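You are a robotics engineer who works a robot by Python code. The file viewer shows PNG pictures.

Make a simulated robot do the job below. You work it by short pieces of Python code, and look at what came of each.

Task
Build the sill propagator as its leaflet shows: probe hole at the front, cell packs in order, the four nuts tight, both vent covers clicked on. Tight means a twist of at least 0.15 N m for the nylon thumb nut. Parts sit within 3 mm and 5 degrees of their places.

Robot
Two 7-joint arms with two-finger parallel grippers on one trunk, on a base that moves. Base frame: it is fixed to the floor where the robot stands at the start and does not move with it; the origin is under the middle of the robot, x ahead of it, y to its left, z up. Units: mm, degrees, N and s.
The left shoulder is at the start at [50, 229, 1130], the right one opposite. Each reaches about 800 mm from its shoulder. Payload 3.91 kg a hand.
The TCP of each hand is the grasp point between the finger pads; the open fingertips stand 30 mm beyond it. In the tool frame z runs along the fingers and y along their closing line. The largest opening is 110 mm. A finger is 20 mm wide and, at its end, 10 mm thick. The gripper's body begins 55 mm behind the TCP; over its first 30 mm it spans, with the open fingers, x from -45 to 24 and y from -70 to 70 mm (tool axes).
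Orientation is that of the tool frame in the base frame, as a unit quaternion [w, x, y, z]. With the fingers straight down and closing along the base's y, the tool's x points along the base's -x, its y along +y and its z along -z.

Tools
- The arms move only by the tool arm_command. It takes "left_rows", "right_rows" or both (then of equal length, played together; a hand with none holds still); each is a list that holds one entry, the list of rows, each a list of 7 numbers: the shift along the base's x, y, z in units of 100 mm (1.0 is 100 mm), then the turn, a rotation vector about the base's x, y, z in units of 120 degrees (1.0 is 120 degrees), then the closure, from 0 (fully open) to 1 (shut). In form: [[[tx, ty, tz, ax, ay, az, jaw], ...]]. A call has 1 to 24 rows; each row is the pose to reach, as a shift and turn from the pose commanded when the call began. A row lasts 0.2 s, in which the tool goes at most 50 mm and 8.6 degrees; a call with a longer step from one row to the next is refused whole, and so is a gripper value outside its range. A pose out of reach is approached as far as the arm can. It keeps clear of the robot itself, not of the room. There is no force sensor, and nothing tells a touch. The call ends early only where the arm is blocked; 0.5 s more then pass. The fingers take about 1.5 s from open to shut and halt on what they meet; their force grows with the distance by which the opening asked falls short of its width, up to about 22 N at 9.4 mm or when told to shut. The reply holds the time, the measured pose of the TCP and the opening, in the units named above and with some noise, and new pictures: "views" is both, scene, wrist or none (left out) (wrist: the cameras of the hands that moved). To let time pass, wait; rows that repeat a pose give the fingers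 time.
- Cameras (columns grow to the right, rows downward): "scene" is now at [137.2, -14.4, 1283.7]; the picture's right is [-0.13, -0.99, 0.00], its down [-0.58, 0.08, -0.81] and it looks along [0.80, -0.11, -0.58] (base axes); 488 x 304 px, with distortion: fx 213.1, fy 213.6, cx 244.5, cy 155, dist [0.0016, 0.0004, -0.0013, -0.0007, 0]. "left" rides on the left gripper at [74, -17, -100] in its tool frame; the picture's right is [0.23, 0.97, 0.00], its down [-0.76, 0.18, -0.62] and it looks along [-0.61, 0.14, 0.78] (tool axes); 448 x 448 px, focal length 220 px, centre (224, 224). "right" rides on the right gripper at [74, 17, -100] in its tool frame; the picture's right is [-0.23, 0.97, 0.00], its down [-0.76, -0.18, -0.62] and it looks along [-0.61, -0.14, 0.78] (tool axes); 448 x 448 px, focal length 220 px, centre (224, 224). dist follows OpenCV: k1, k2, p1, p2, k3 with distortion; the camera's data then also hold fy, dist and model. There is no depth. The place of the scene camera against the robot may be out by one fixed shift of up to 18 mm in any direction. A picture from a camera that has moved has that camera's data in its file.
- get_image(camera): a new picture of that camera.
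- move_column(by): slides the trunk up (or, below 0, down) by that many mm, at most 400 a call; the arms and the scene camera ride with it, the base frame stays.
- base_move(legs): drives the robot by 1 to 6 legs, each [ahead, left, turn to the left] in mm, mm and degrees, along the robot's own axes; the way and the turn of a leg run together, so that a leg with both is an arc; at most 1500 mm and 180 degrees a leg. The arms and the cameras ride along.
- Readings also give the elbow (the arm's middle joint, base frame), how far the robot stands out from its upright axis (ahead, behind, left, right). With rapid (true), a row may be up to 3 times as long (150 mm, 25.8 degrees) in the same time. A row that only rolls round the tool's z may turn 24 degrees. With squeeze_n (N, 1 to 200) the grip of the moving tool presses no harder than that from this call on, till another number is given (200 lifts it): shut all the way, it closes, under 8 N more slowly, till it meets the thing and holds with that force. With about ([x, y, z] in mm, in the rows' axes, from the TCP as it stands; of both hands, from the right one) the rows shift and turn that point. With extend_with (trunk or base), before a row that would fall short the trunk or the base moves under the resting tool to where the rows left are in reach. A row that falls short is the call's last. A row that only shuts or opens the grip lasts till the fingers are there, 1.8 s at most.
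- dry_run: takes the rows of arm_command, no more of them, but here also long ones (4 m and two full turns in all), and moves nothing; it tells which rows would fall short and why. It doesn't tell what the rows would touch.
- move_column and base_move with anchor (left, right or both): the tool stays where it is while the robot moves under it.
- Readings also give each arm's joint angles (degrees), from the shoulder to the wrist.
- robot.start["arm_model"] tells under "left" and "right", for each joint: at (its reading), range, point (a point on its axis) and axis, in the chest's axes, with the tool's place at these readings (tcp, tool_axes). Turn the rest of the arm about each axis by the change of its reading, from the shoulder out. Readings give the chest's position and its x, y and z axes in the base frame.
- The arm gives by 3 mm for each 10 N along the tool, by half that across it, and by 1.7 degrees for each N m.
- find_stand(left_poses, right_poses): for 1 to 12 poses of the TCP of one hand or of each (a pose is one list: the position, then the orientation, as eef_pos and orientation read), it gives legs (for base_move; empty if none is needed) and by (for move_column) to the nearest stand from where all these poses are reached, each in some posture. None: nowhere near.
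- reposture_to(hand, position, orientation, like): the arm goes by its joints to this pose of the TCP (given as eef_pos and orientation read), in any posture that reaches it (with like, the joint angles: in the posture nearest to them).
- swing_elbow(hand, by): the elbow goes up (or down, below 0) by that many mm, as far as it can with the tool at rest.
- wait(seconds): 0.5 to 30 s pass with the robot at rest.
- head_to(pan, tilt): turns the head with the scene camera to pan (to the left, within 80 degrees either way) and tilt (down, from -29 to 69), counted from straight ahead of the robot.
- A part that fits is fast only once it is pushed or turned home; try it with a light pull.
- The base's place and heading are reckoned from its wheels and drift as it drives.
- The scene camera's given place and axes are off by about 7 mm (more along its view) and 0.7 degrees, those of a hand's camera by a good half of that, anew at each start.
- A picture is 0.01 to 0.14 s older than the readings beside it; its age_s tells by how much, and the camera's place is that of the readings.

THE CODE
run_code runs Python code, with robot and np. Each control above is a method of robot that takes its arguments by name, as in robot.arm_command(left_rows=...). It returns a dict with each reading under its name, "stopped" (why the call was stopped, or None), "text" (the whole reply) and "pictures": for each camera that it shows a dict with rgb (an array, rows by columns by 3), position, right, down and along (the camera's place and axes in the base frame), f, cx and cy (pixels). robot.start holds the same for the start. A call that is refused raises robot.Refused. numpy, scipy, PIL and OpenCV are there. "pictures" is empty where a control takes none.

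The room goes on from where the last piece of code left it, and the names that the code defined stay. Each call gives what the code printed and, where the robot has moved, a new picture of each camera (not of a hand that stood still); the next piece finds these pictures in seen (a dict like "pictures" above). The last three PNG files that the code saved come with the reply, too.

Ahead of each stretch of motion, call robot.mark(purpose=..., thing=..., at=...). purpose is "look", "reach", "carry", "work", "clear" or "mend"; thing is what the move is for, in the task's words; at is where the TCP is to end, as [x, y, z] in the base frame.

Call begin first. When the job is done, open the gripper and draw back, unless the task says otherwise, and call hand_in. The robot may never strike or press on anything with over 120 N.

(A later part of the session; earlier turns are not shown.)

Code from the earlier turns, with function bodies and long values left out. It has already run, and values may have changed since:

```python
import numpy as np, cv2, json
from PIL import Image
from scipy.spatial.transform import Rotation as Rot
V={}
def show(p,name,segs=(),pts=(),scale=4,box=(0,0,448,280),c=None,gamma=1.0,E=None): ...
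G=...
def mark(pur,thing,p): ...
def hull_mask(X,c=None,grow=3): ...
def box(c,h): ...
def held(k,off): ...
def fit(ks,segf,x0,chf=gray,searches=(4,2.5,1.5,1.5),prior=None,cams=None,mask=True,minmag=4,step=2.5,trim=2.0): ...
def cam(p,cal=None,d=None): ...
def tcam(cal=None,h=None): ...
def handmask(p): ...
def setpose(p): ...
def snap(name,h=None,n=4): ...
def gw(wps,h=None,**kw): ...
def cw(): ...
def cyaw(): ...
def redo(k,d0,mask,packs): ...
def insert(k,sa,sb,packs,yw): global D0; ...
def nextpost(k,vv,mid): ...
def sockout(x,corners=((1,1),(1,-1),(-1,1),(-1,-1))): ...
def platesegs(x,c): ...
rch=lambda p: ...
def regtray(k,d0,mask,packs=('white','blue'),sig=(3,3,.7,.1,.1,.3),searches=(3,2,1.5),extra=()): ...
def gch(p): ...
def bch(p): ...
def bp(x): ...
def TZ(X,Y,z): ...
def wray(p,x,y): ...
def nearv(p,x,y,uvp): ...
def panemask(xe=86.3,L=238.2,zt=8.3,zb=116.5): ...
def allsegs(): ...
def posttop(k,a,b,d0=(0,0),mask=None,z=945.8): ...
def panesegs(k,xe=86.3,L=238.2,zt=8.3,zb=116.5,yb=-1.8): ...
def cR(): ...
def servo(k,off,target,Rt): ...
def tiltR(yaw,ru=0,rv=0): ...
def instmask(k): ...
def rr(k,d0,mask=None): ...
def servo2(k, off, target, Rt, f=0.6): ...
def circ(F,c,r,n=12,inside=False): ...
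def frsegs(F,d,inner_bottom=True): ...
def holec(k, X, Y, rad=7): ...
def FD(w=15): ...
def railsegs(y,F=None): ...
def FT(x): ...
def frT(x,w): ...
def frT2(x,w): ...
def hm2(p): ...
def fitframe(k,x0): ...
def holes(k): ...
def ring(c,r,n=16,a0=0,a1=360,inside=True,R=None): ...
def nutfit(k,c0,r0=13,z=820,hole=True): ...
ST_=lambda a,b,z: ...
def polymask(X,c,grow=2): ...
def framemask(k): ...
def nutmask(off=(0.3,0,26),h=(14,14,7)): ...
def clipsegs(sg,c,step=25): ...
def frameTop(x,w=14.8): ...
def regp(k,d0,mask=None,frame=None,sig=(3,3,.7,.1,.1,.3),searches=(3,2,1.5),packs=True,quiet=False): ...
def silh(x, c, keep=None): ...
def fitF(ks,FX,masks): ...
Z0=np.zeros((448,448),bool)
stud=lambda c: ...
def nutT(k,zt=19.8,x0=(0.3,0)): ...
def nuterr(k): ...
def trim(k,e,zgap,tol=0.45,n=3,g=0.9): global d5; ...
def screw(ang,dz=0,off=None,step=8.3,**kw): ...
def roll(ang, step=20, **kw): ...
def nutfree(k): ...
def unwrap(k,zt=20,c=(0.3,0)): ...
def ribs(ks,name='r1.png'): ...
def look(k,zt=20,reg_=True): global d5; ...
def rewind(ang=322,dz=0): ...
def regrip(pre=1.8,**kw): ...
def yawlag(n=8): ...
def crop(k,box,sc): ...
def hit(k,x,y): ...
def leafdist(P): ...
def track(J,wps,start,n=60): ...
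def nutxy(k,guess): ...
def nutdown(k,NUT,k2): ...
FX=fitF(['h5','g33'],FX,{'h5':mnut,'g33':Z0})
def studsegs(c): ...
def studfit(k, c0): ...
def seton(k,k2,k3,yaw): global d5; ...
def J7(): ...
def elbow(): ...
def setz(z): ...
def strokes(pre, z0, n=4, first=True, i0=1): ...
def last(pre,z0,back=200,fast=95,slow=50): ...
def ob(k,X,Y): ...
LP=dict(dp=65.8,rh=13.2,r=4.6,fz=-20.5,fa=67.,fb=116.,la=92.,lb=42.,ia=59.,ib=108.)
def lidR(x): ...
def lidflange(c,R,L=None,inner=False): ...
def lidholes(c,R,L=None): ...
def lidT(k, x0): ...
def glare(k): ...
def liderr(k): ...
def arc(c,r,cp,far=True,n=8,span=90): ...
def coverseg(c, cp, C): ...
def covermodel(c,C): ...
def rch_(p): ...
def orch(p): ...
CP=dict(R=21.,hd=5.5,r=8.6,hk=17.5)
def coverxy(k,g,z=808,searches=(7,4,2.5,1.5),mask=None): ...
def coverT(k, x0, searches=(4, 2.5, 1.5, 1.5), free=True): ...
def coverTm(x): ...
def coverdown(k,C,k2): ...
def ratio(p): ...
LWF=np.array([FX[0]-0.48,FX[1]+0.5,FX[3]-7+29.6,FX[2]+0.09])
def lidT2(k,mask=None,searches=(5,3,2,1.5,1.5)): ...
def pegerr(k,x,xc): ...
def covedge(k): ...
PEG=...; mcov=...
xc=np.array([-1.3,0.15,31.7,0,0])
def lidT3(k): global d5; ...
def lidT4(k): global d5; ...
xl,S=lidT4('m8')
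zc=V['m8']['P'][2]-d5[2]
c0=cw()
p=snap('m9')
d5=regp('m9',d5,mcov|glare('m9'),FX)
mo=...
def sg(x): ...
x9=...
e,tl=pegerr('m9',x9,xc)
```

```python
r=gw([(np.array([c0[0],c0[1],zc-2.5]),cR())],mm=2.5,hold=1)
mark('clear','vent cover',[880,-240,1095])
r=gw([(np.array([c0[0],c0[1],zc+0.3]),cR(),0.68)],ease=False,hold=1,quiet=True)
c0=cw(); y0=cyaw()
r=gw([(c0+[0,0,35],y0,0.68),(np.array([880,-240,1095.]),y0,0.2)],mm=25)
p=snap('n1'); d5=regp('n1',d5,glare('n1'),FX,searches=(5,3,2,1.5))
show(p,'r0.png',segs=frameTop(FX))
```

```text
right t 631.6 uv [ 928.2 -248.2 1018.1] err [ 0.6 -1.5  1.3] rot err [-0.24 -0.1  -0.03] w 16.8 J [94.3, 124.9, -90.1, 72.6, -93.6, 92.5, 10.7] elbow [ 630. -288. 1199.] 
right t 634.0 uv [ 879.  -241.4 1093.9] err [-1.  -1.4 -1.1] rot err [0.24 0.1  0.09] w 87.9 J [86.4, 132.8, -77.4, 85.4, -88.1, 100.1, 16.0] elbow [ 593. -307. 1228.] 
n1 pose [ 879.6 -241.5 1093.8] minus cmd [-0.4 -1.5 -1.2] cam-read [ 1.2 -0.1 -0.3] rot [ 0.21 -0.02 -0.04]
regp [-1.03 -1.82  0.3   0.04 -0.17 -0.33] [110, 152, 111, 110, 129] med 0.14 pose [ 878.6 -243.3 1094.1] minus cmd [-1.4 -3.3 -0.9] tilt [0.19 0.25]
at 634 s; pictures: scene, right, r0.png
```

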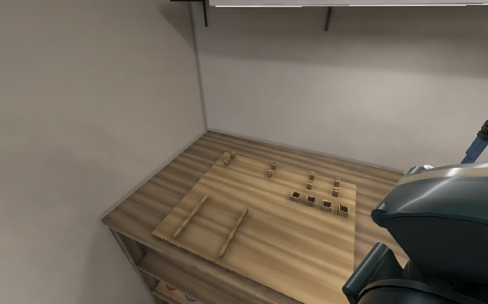

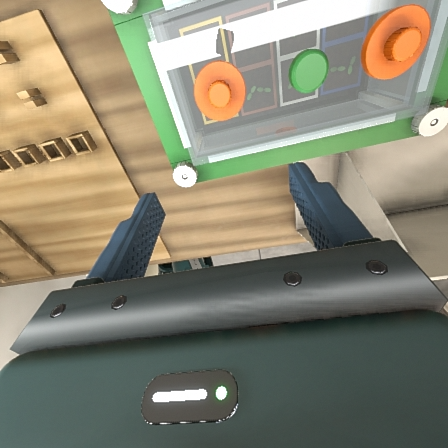

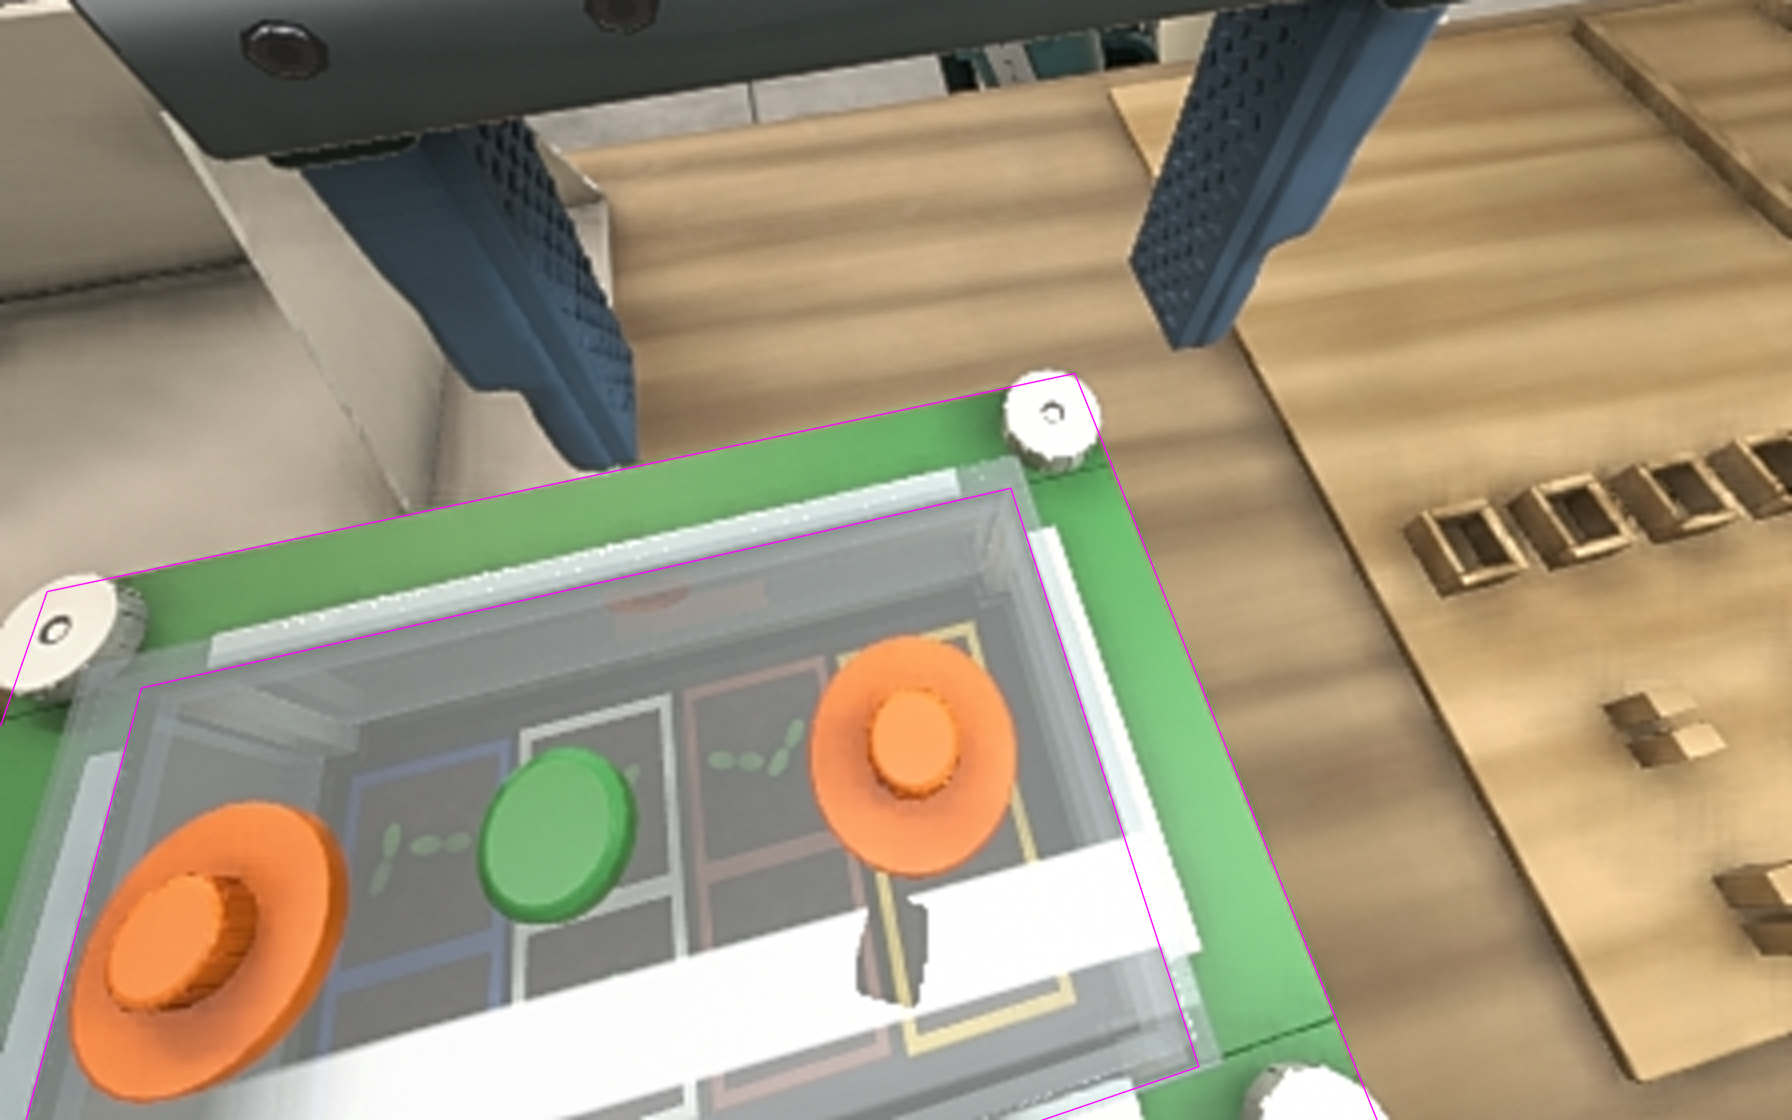

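```python
Sg=[]
for s in(1,-1):
    x,E=fit(['n1'],lambda x:ring(x[:3],CP['R'],24),PEG[s]+[0,0,8],chf=orch,searches=(3,2,1.5),trim=.3,step=1.2)
    print('cover',s,'top face - nominal peg foot',(x-PEG[s]).round(2)); Sg+=covermodel(x-[0,0,7],CP)
mo=Z0.copy()
for s in(1,-1): mo|=hull_mask(np.array([PEG[s]+[22*np.cos(a),22*np.sin(a),z] for a in np.linspace(0,6.28,24) for z in(0,20)]),cam(V['n1']),grow=2)
x,E=fit(['n1'],lambda x:lidflange(x[:3],lidR(x),inner=True),list(LWF)+[0,0],chf=lambda p:p['rgb'][...,2].astype(float),searches=(2.5,1.5,1.5),trim=.3,step=1.2,mask=handmask(V['n1'])|mo,prior=[9,9,9,9,1,1])
print('lid - frame centre',(x[:2]-FX[:2]).round(2),'top z',x[2].round(2),'(seated',round(LWF[2],1),') yaw',(x[3]-FX[2]).round(2),'tilt',x[4:].round(2))
show(V['n1'],'r0.png',segs=Sg+lidflange(x[:3],lidR(x),inner=True),box=(100,0,448,200),scale=5)
```

```text
fit [ 924.97 -250.82  989.67] n 148 med 0.108
cover 1 top face - nominal peg foot [-0.48 -0.46  9.67]
fit [ 926.65 -380.79  989.28] n 152 med 0.122
cover -1 top face - nominal peg foot [-0.65  0.54  9.28]
fit [ 925.72 -316.19  979.87    0.76    0.06   -0.11] n 590 med 0.055
lid - frame centre [-1.35  0.66] top z 979.87 (seated 980.0 ) yaw 0.04 tilt [ 0.06 -0.11]
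at 634 s; pictures: r0.png
```

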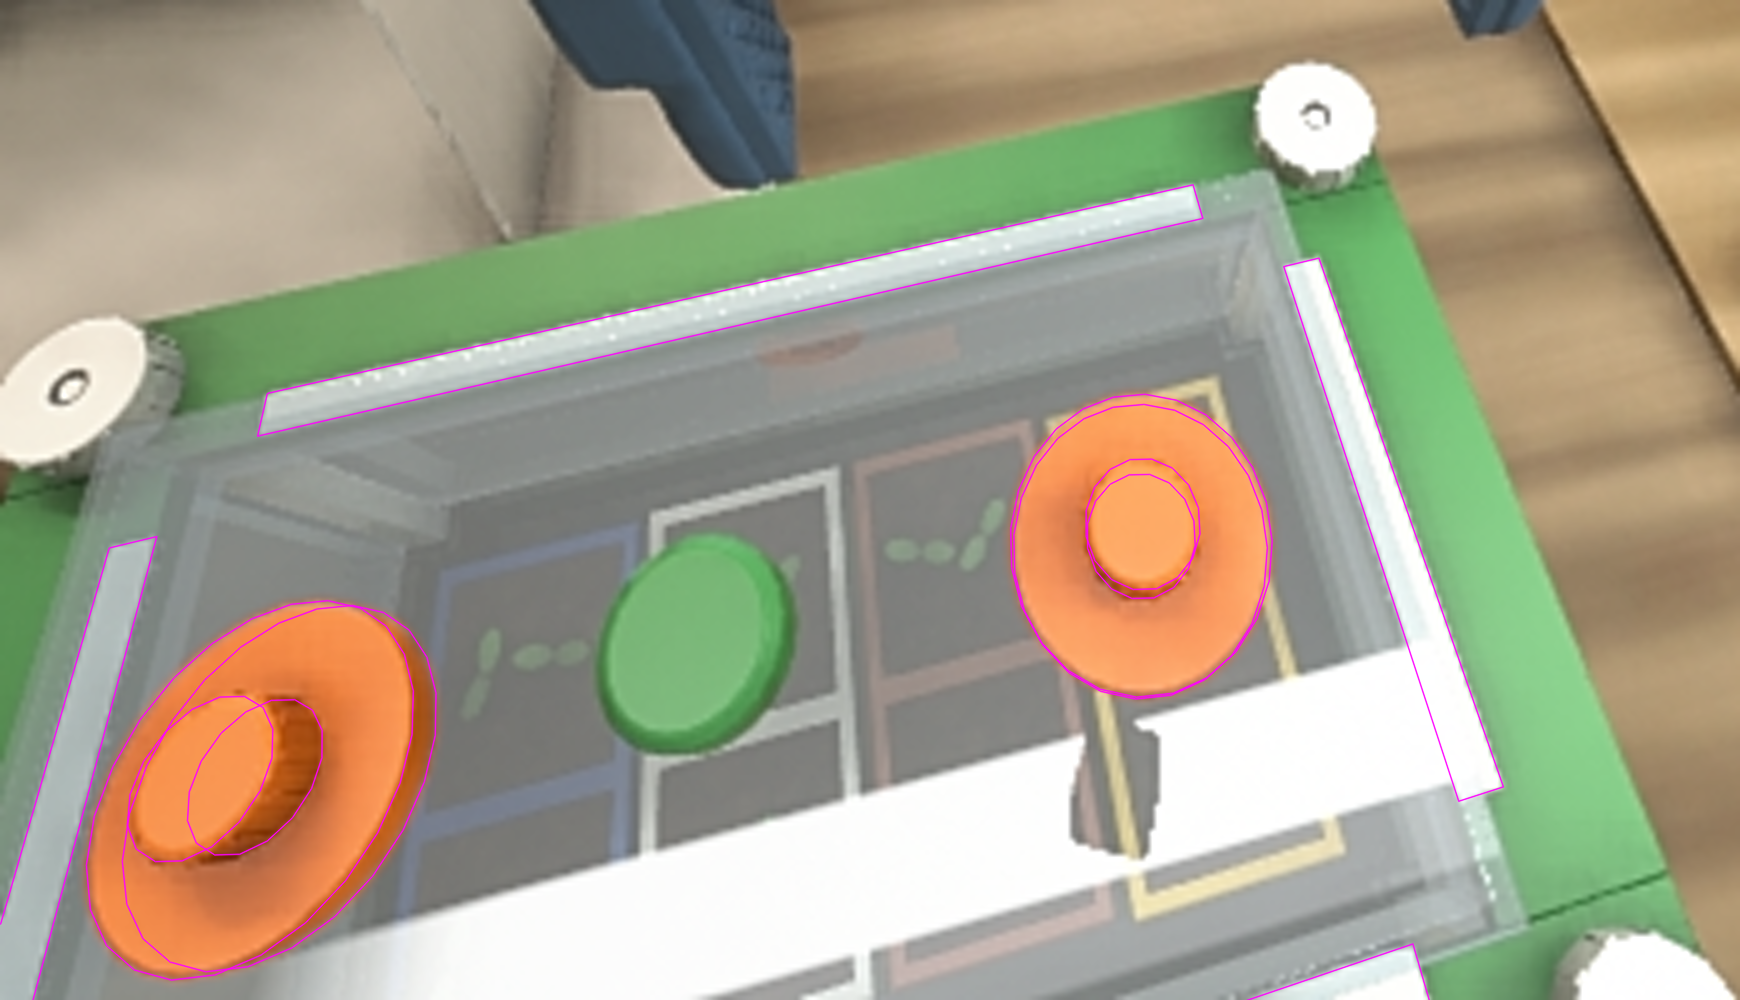

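```python
LWF=np.array([x[0],x[1],980.0,x[3]]); PEG={s:LWF[:3]+lidR(LWF).apply([0,s*LP['dp'],0]) for s in(1,-1)}
KN=np.array([LWF[0],LWF[1],1020.])
mark('reach','lid',KN)
off=np.array([1.6,3.6,0])
r=gw([(KN+off+[-3,6,42],181.1,0.58),(KN+off+[0,0,20],181.1,0.58),(KN+off,181.1,0.58)],mm=22,hold=1)
def lidT5(k):
    global d5
    p=V[k]; setpose(p); p['P']=p['P']+d5
    mo=Z0.copy()
    for s in(1,-1): mo|=hull_mask(np.array([PEG[s]+[22*np.cos(a),22*np.sin(a),z] for a in np.linspace(0,6.28,24) for z in(0,21)]),cam(p),grow=4)
    mo|=hull_mask(box(LWF[:3]+[0,0,13],(15,15,13)),cam(p),grow=4)
    fl=hull_mask(box(LWF[:3]+[61,0,-11],(6.5,112,12)),cam(p),grow=4)
    d5=regp(k,d5,mo|fl|glare(k),FX,searches=(5,3,2,1.5))
    x,E=fit([k],lambda x:lidflange([x[0],x[1],x[2]],lidR(x),inner=True),list(LWF),chf=lambda p:p['rgb'][...,2].astype(float),searches=(3,2,1.5,1.5),trim=.3,step=1.2,mask=handmask(p)|mo,prior=[9,9,.1,9])
    t=p['Rw'].inv().apply(x[:3]-p['P'])
    print('lid - frame',(x[:2]-FX[:2]).round(2),'lid - tray',(x[:2]-G[:2]).round(2),'z',x[2].round(2),'yaw',(x[3]-FX[2]).round(2),'in tool',t.round(2)); return x,t
p=snap('n2'); x,t=lidT5('n2')
show(p,'r0.png',segs=frameTop(FX)+lidflange(x[:3],lidR(x),inner=True))
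```

```text
right t 636.0 uv [ 928.9 -312.3 1020.5] err [1.6 0.3 0.5] rot err [ 0.24  0.1  -0.33] w 45.8 J [91.2, 125.0, -90.6, 60.2, -90.6, 90.1, -1.8] elbow [ 627. -289. 1211.] 
n2 pose [ 928.2 -313.3 1020.1] minus cmd [ 0.8 -0.7  0.1] cam-read [-1.4 -1.9 -0.8] rot [ 0.27  0.12 -0.32]
regp [-2.06 -1.33  0.93  0.07 -0.07 -0.37] [122, 108, 123, 122, 215] med 0.13 pose [ 926.1 -314.6 1021. ] minus cmd [-1.2 -2.   1. ] tilt [-0.04  0.34]
fit [ 925.62 -316.    980.04    0.74] n 933 med 0.118
lid - frame [-1.45  0.84] lid - tray [-2.63  0.61] z 980.04 yaw 0.03 in tool [-0.46  1.62 40.99]
at 636 s; pictures: scene, right, r0.png
```

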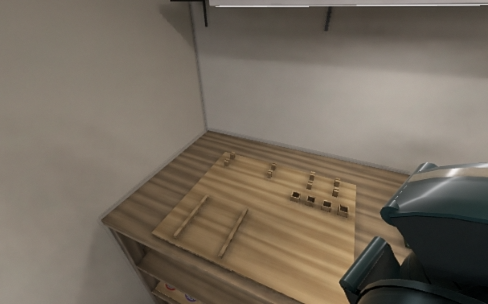

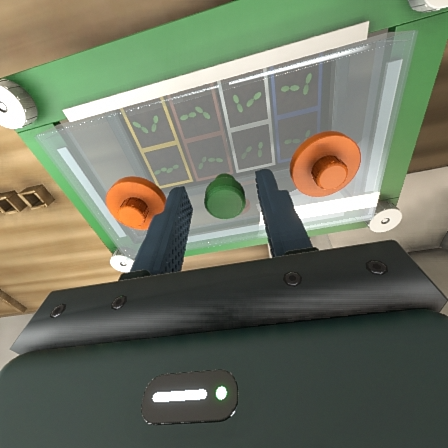

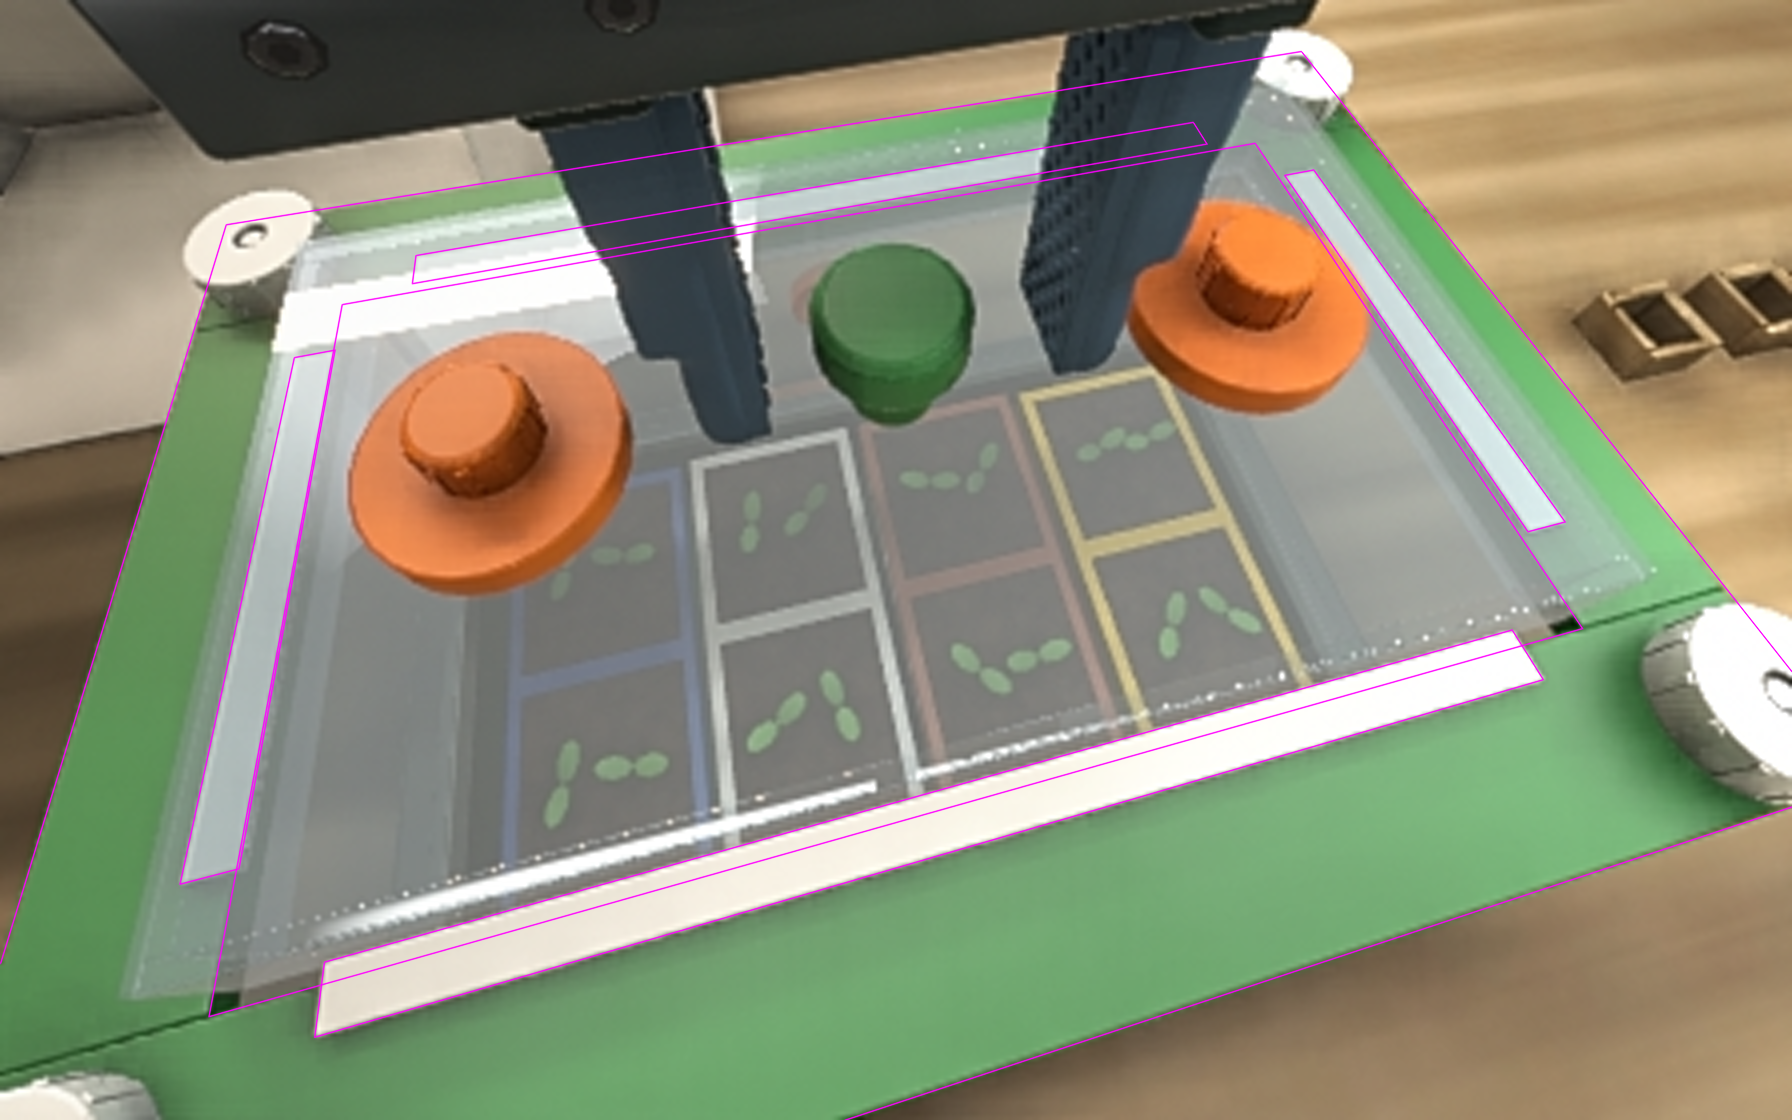

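```python
r=gw([(cw()+[0,-1.4,0],cR(),1.0)],ease=False,hold=3,quiet=True)
mark('work','lid',cw()+[1.8,0,0])
p=snap('n3'); x,t=lidT5('n3')
dd=np.array([FX[0]+0.45-x[0],FX[1]+0.15-x[1],0]); print(dd)
r=gw([(cw()+dd*[0.9,0.7,0],cR())],mm=1.0,hold=2)
p=snap('n4'); x,t=lidT5('n4')
show(p,'r0.png',segs=frameTop(FX)+lidflange(x[:3],lidR(x),inner=True))
```

```text
n3 pose [ 928.  -316.1 1020. ] minus cmd [ 0.7 -2.1 -0. ] cam-read [-1.2 -1.9 -0.1] rot [ 0.22  0.12 -0.23]
regp [-2.   -0.3   1.22  0.07 -0.14 -0.49] [128, 109, 132, 120, 223] med 0.15 pose [ 926.  -316.4 1021.2] minus cmd [-1.3 -2.5  1.2] tilt [0.02 0.29]
fit [ 925.45 -316.06  980.06    0.71] n 936 med 0.081
lid - frame [-1.62  0.79] lid - tray [-2.8   0.56] z 980.06 yaw -0.0 in tool [-0.59 -0.18 41.13]
[ 2.07174421 -0.63884538  0.        ]
right t 638.8 uv [ 929.8 -316.  1020.8] err [ 0.6 -1.6  0.8] rot err [ 0.24  0.1  -0.33] w 25.1 J [91.1, 124.7, -90.7, 59.2, -90.4, 90.0, -2.5] elbow [ 630. -289. 1212.] 
n4 pose [ 928.8 -315.9 1020. ] minus cmd [-0.4 -1.4 -0. ] cam-read [-1.9  0.4 -1.6] rot [ 0.29  0.06 -0.26]
regp [-2.29 -1.29  1.18  0.05 -0.05 -0.43] [125, 111, 135, 123, 229] med 0.14 pose [ 926.5 -317.1 1021.2] minus cmd [-2.7 -2.7  1.2] tilt [-0.01  0.35]
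fit [ 925.93 -316.61  980.03    0.75] n 912 med 0.106
lid - frame [-1.14  0.24] lid - tray [-2.32  0.01] z 980.03 yaw 0.03 in tool [-0.6  -0.3  41.12]
at 639 s; pictures: scene, right, r0.png
```

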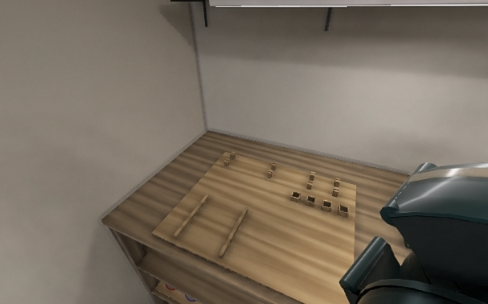

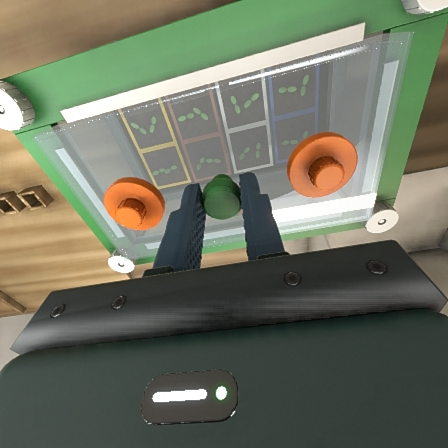

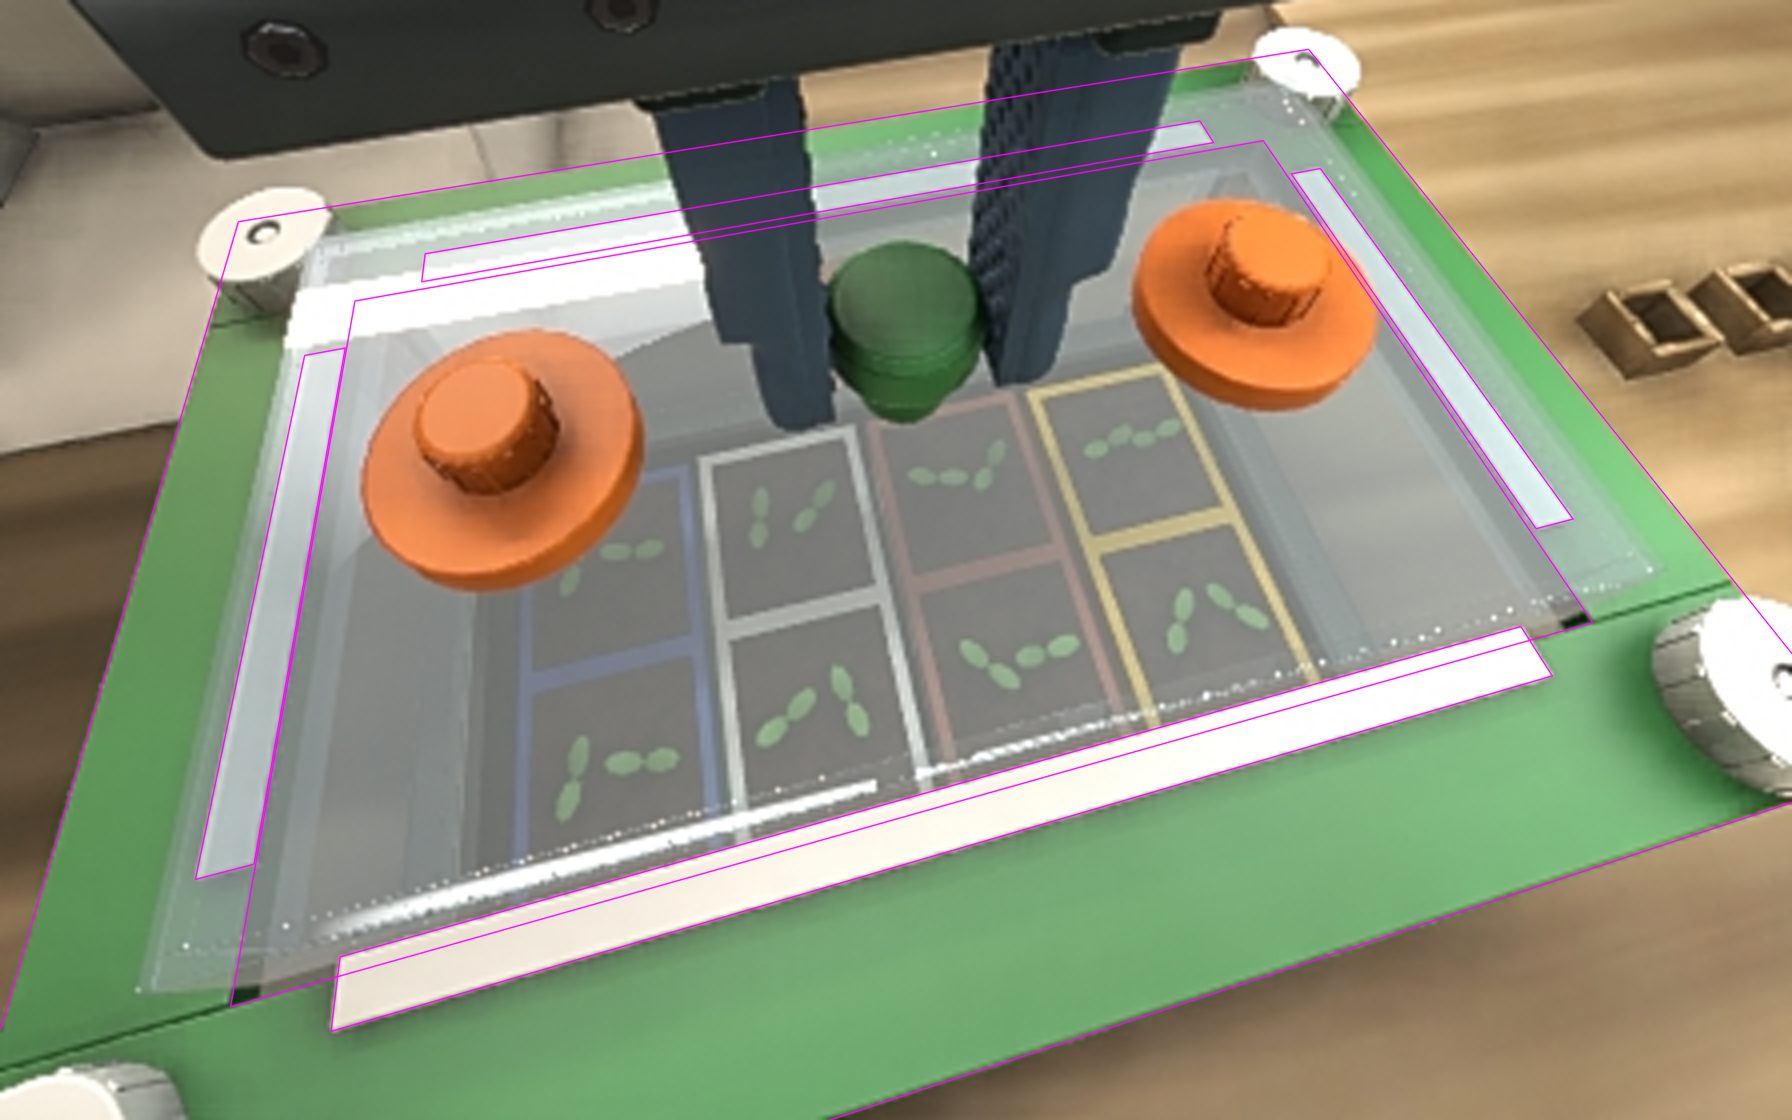

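```python
r=gw([(cw()+[1.6,0,0],cR())],mm=1.0,hold=2)
p=snap('n5'); x,t=lidT5('n5')
show(p,'r0.png',segs=frameTop(FX)+lidflange(x[:3],lidR(x),inner=True))
```

```text
right t 639.9 uv [ 929.9 -316.7 1021.5] err [-0.8 -2.3  1.5] rot err [ 0.24  0.1  -0.33] w 25.1 J [91.0, 124.4, -90.7, 58.7, -90.4, 90.0, -2.8] elbow [ 633. -287. 1213.] 
n5 pose [ 930.4 -316.9 1020.4] minus cmd [-0.4 -2.4  0.4] cam-read [ 0.9 -0.3 -2.3] rot [ 0.27  0.1  -0.2 ]
regp [-2.43 -0.53  0.81  0.04 -0.09 -0.46] [121, 107, 131, 119, 228] med 0.13 pose [ 928.  -317.4 1021.2] minus cmd [-2.8 -3.   1.2] tilt [-0.01  0.32]
fit [ 927.38 -316.98  980.02    0.78] n 918 med 0.112
lid - frame [ 0.31 -0.13] lid - tray [-0.87 -0.36] z 980.02 yaw 0.06 in tool [-0.6  -0.2  41.15]
at 640 s; pictures: scene, r0.png
```

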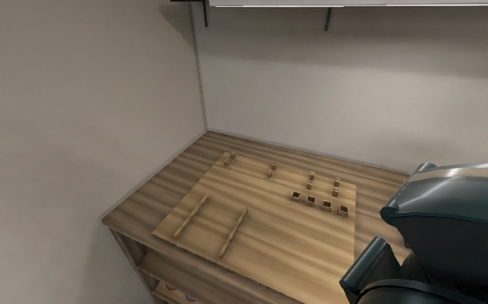

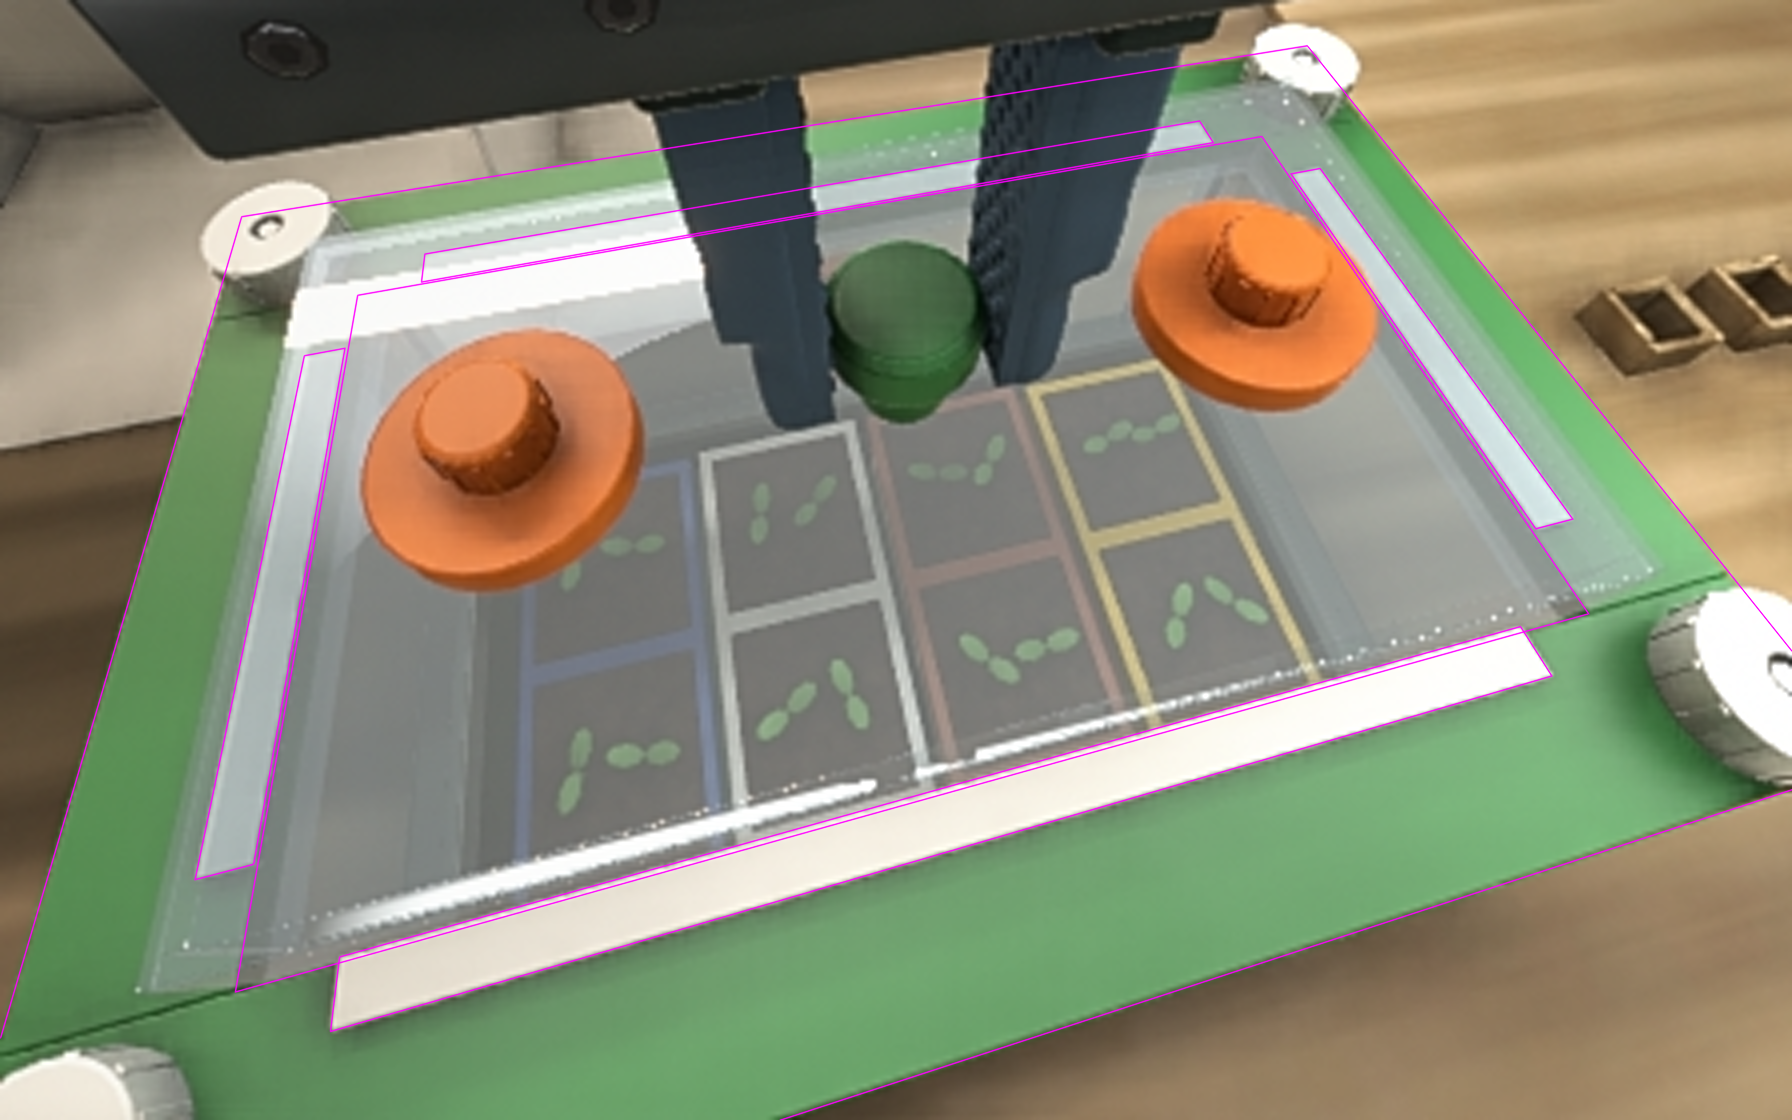

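```python
LWF=np.array([x[0],x[1],980.0,x[3]]); PEG={s:LWF[:3]+lidR(LWF).apply([0,s*LP['dp'],0]) for s in(1,-1)}
c0=cw(); y0=cyaw()
mark('clear','lid',c0+[0,10,70])
r=gw([(c0,cR(),0.58)],ease=False,hold=1,quiet=True)
r=gw([(c0+[0,0,30],y0,0.58),(c0+[0,10,70],y0,0.3)],mm=22)
p=snap('n6'); x,t=lidT5('n6')
Sg=[]
for s in(1,-1):
    y,E=fit(['n6'],lambda y:ring(y[:3],CP['R'],24),PEG[s]+[0,0,8],chf=orch,searches=(3,2,1.5),trim=.3,step=1.2)
    print('cover',s,'top face - peg foot',(y-PEG[s]).round(2))
show(p,'r0.png')
```

```text
right t 642.3 uv [ 930.1 -306.7 1088.8] err [-0.7 -2.3 -1.2] rot err [ 0.23 -0.01 -0.21] w 77.1 J [83.4, 124.0, -77.0, 59.2, -90.5, 98.4, -1.4] elbow [ 637. -281. 1236.] 
n6 pose [ 930.2 -307.2 1089.2] minus cmd [-0.6 -2.8 -0.8] cam-read [ 0.3 -0.9  0.7] rot [ 0.26  0.05 -0.33]
regp [-2.24 -1.03 -0.45  0.07 -0.22 -0.32] [95, 100, 113, 96, 213] med 0.1 pose [ 928.  -308.2 1088.7] minus cmd [-2.8 -3.8 -1.3] tilt [0.17 0.33]
fit [ 927.42 -316.91  979.81    0.76] n 853 med 0.087
lid - frame [ 0.34 -0.07] lid - tray [-0.83 -0.3 ] z 979.81 yaw 0.05 in tool [ -0.97   9.3  108.85]
fit [ 927.89 -253.01  991.05] n 97 med 0.183
cover 1 top face - peg foot [ 1.39 -1.52 11.05]
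fit [ 928.96 -381.88  989.24] n 98 med 0.152
cover -1 top face - peg foot [0.69 0.58 9.24]
at 642 s; pictures: scene, right, r0.png
```

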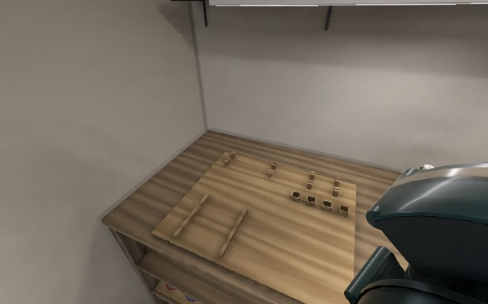

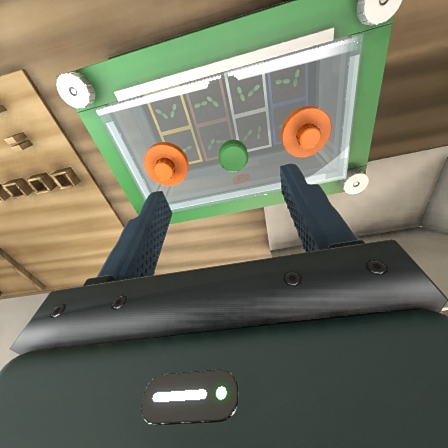

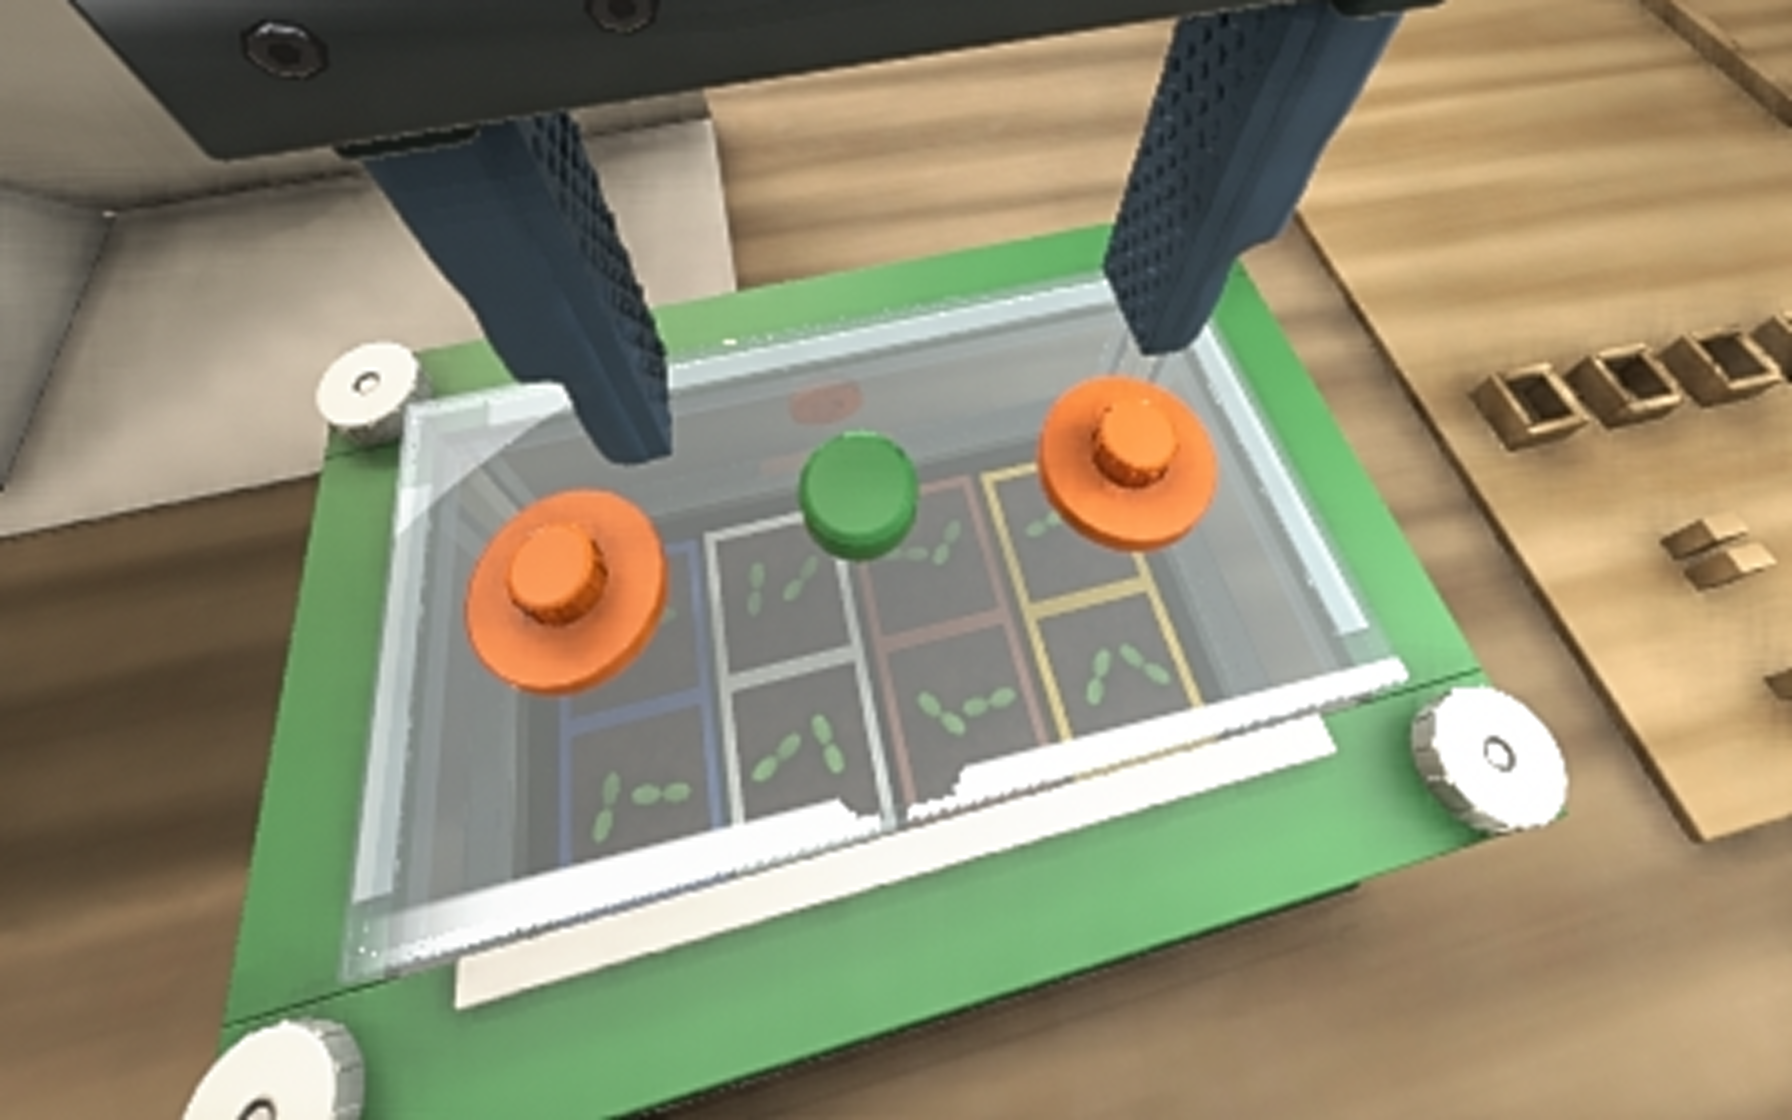

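```python
mark('clear','sill propagator',[760,-20,1080])
r=gw([(np.array([870,-190,1092.]),cyaw(),0.1),(np.array([760,-20,1080.]),cyaw(),0.0)],mm=35)
s=robot.get_image(camera='scene')
im=s['pictures']['scene']['rgb']; Image.fromarray(cv2.resize(im,None,fx=3,fy=3,interpolation=cv2.INTER_CUBIC)).save('r0.png')
```

```text
right t 645.1 uv [ 760.6  -21.7 1080.1] err [ 0.6 -1.7  0.1] rot err [ 0.    0.   -0.21] w 108.2 J [86.8, 124.9, -76.4, 127.9, -81.7, 97.5, 66.7] elbow [ 631. -290. 1225.]
at 645 s; pictures: scene, right, r0.png
```

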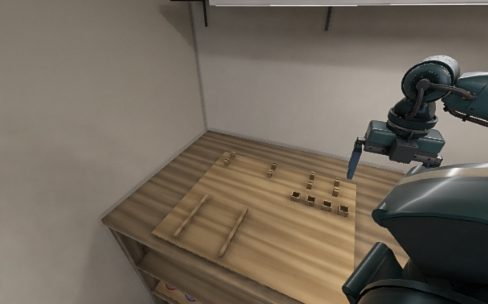

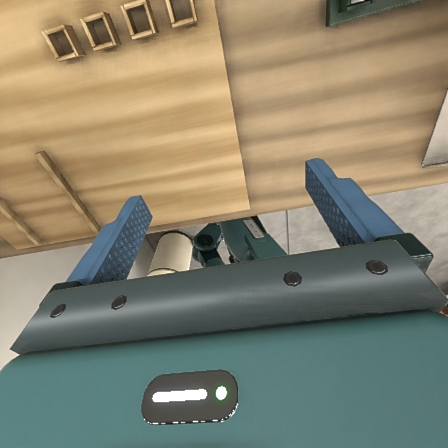

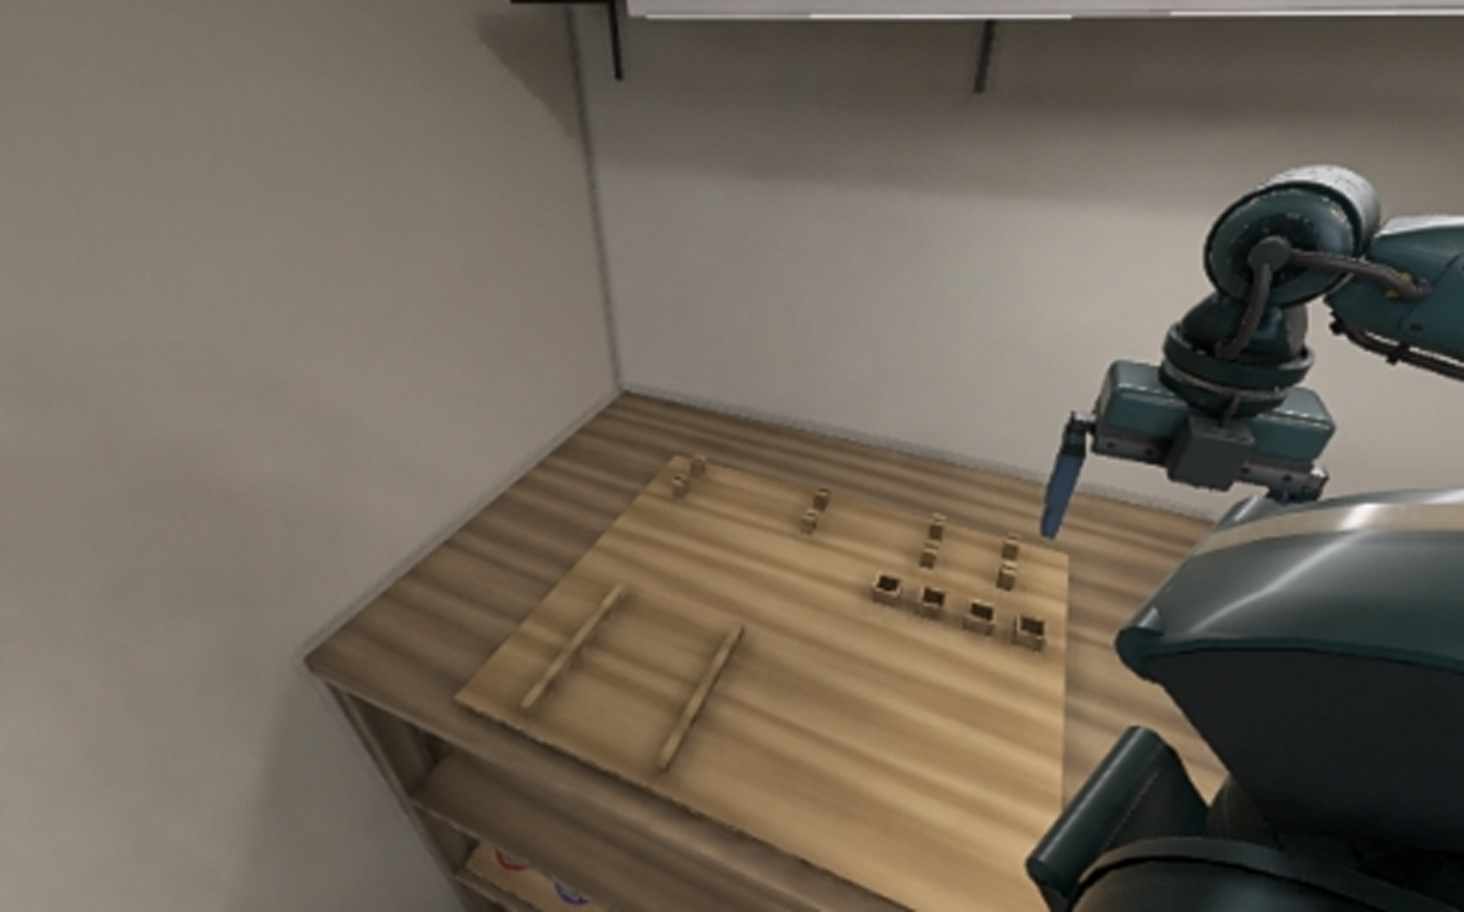

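Request:
hand_in()

```text
Handed in.
```

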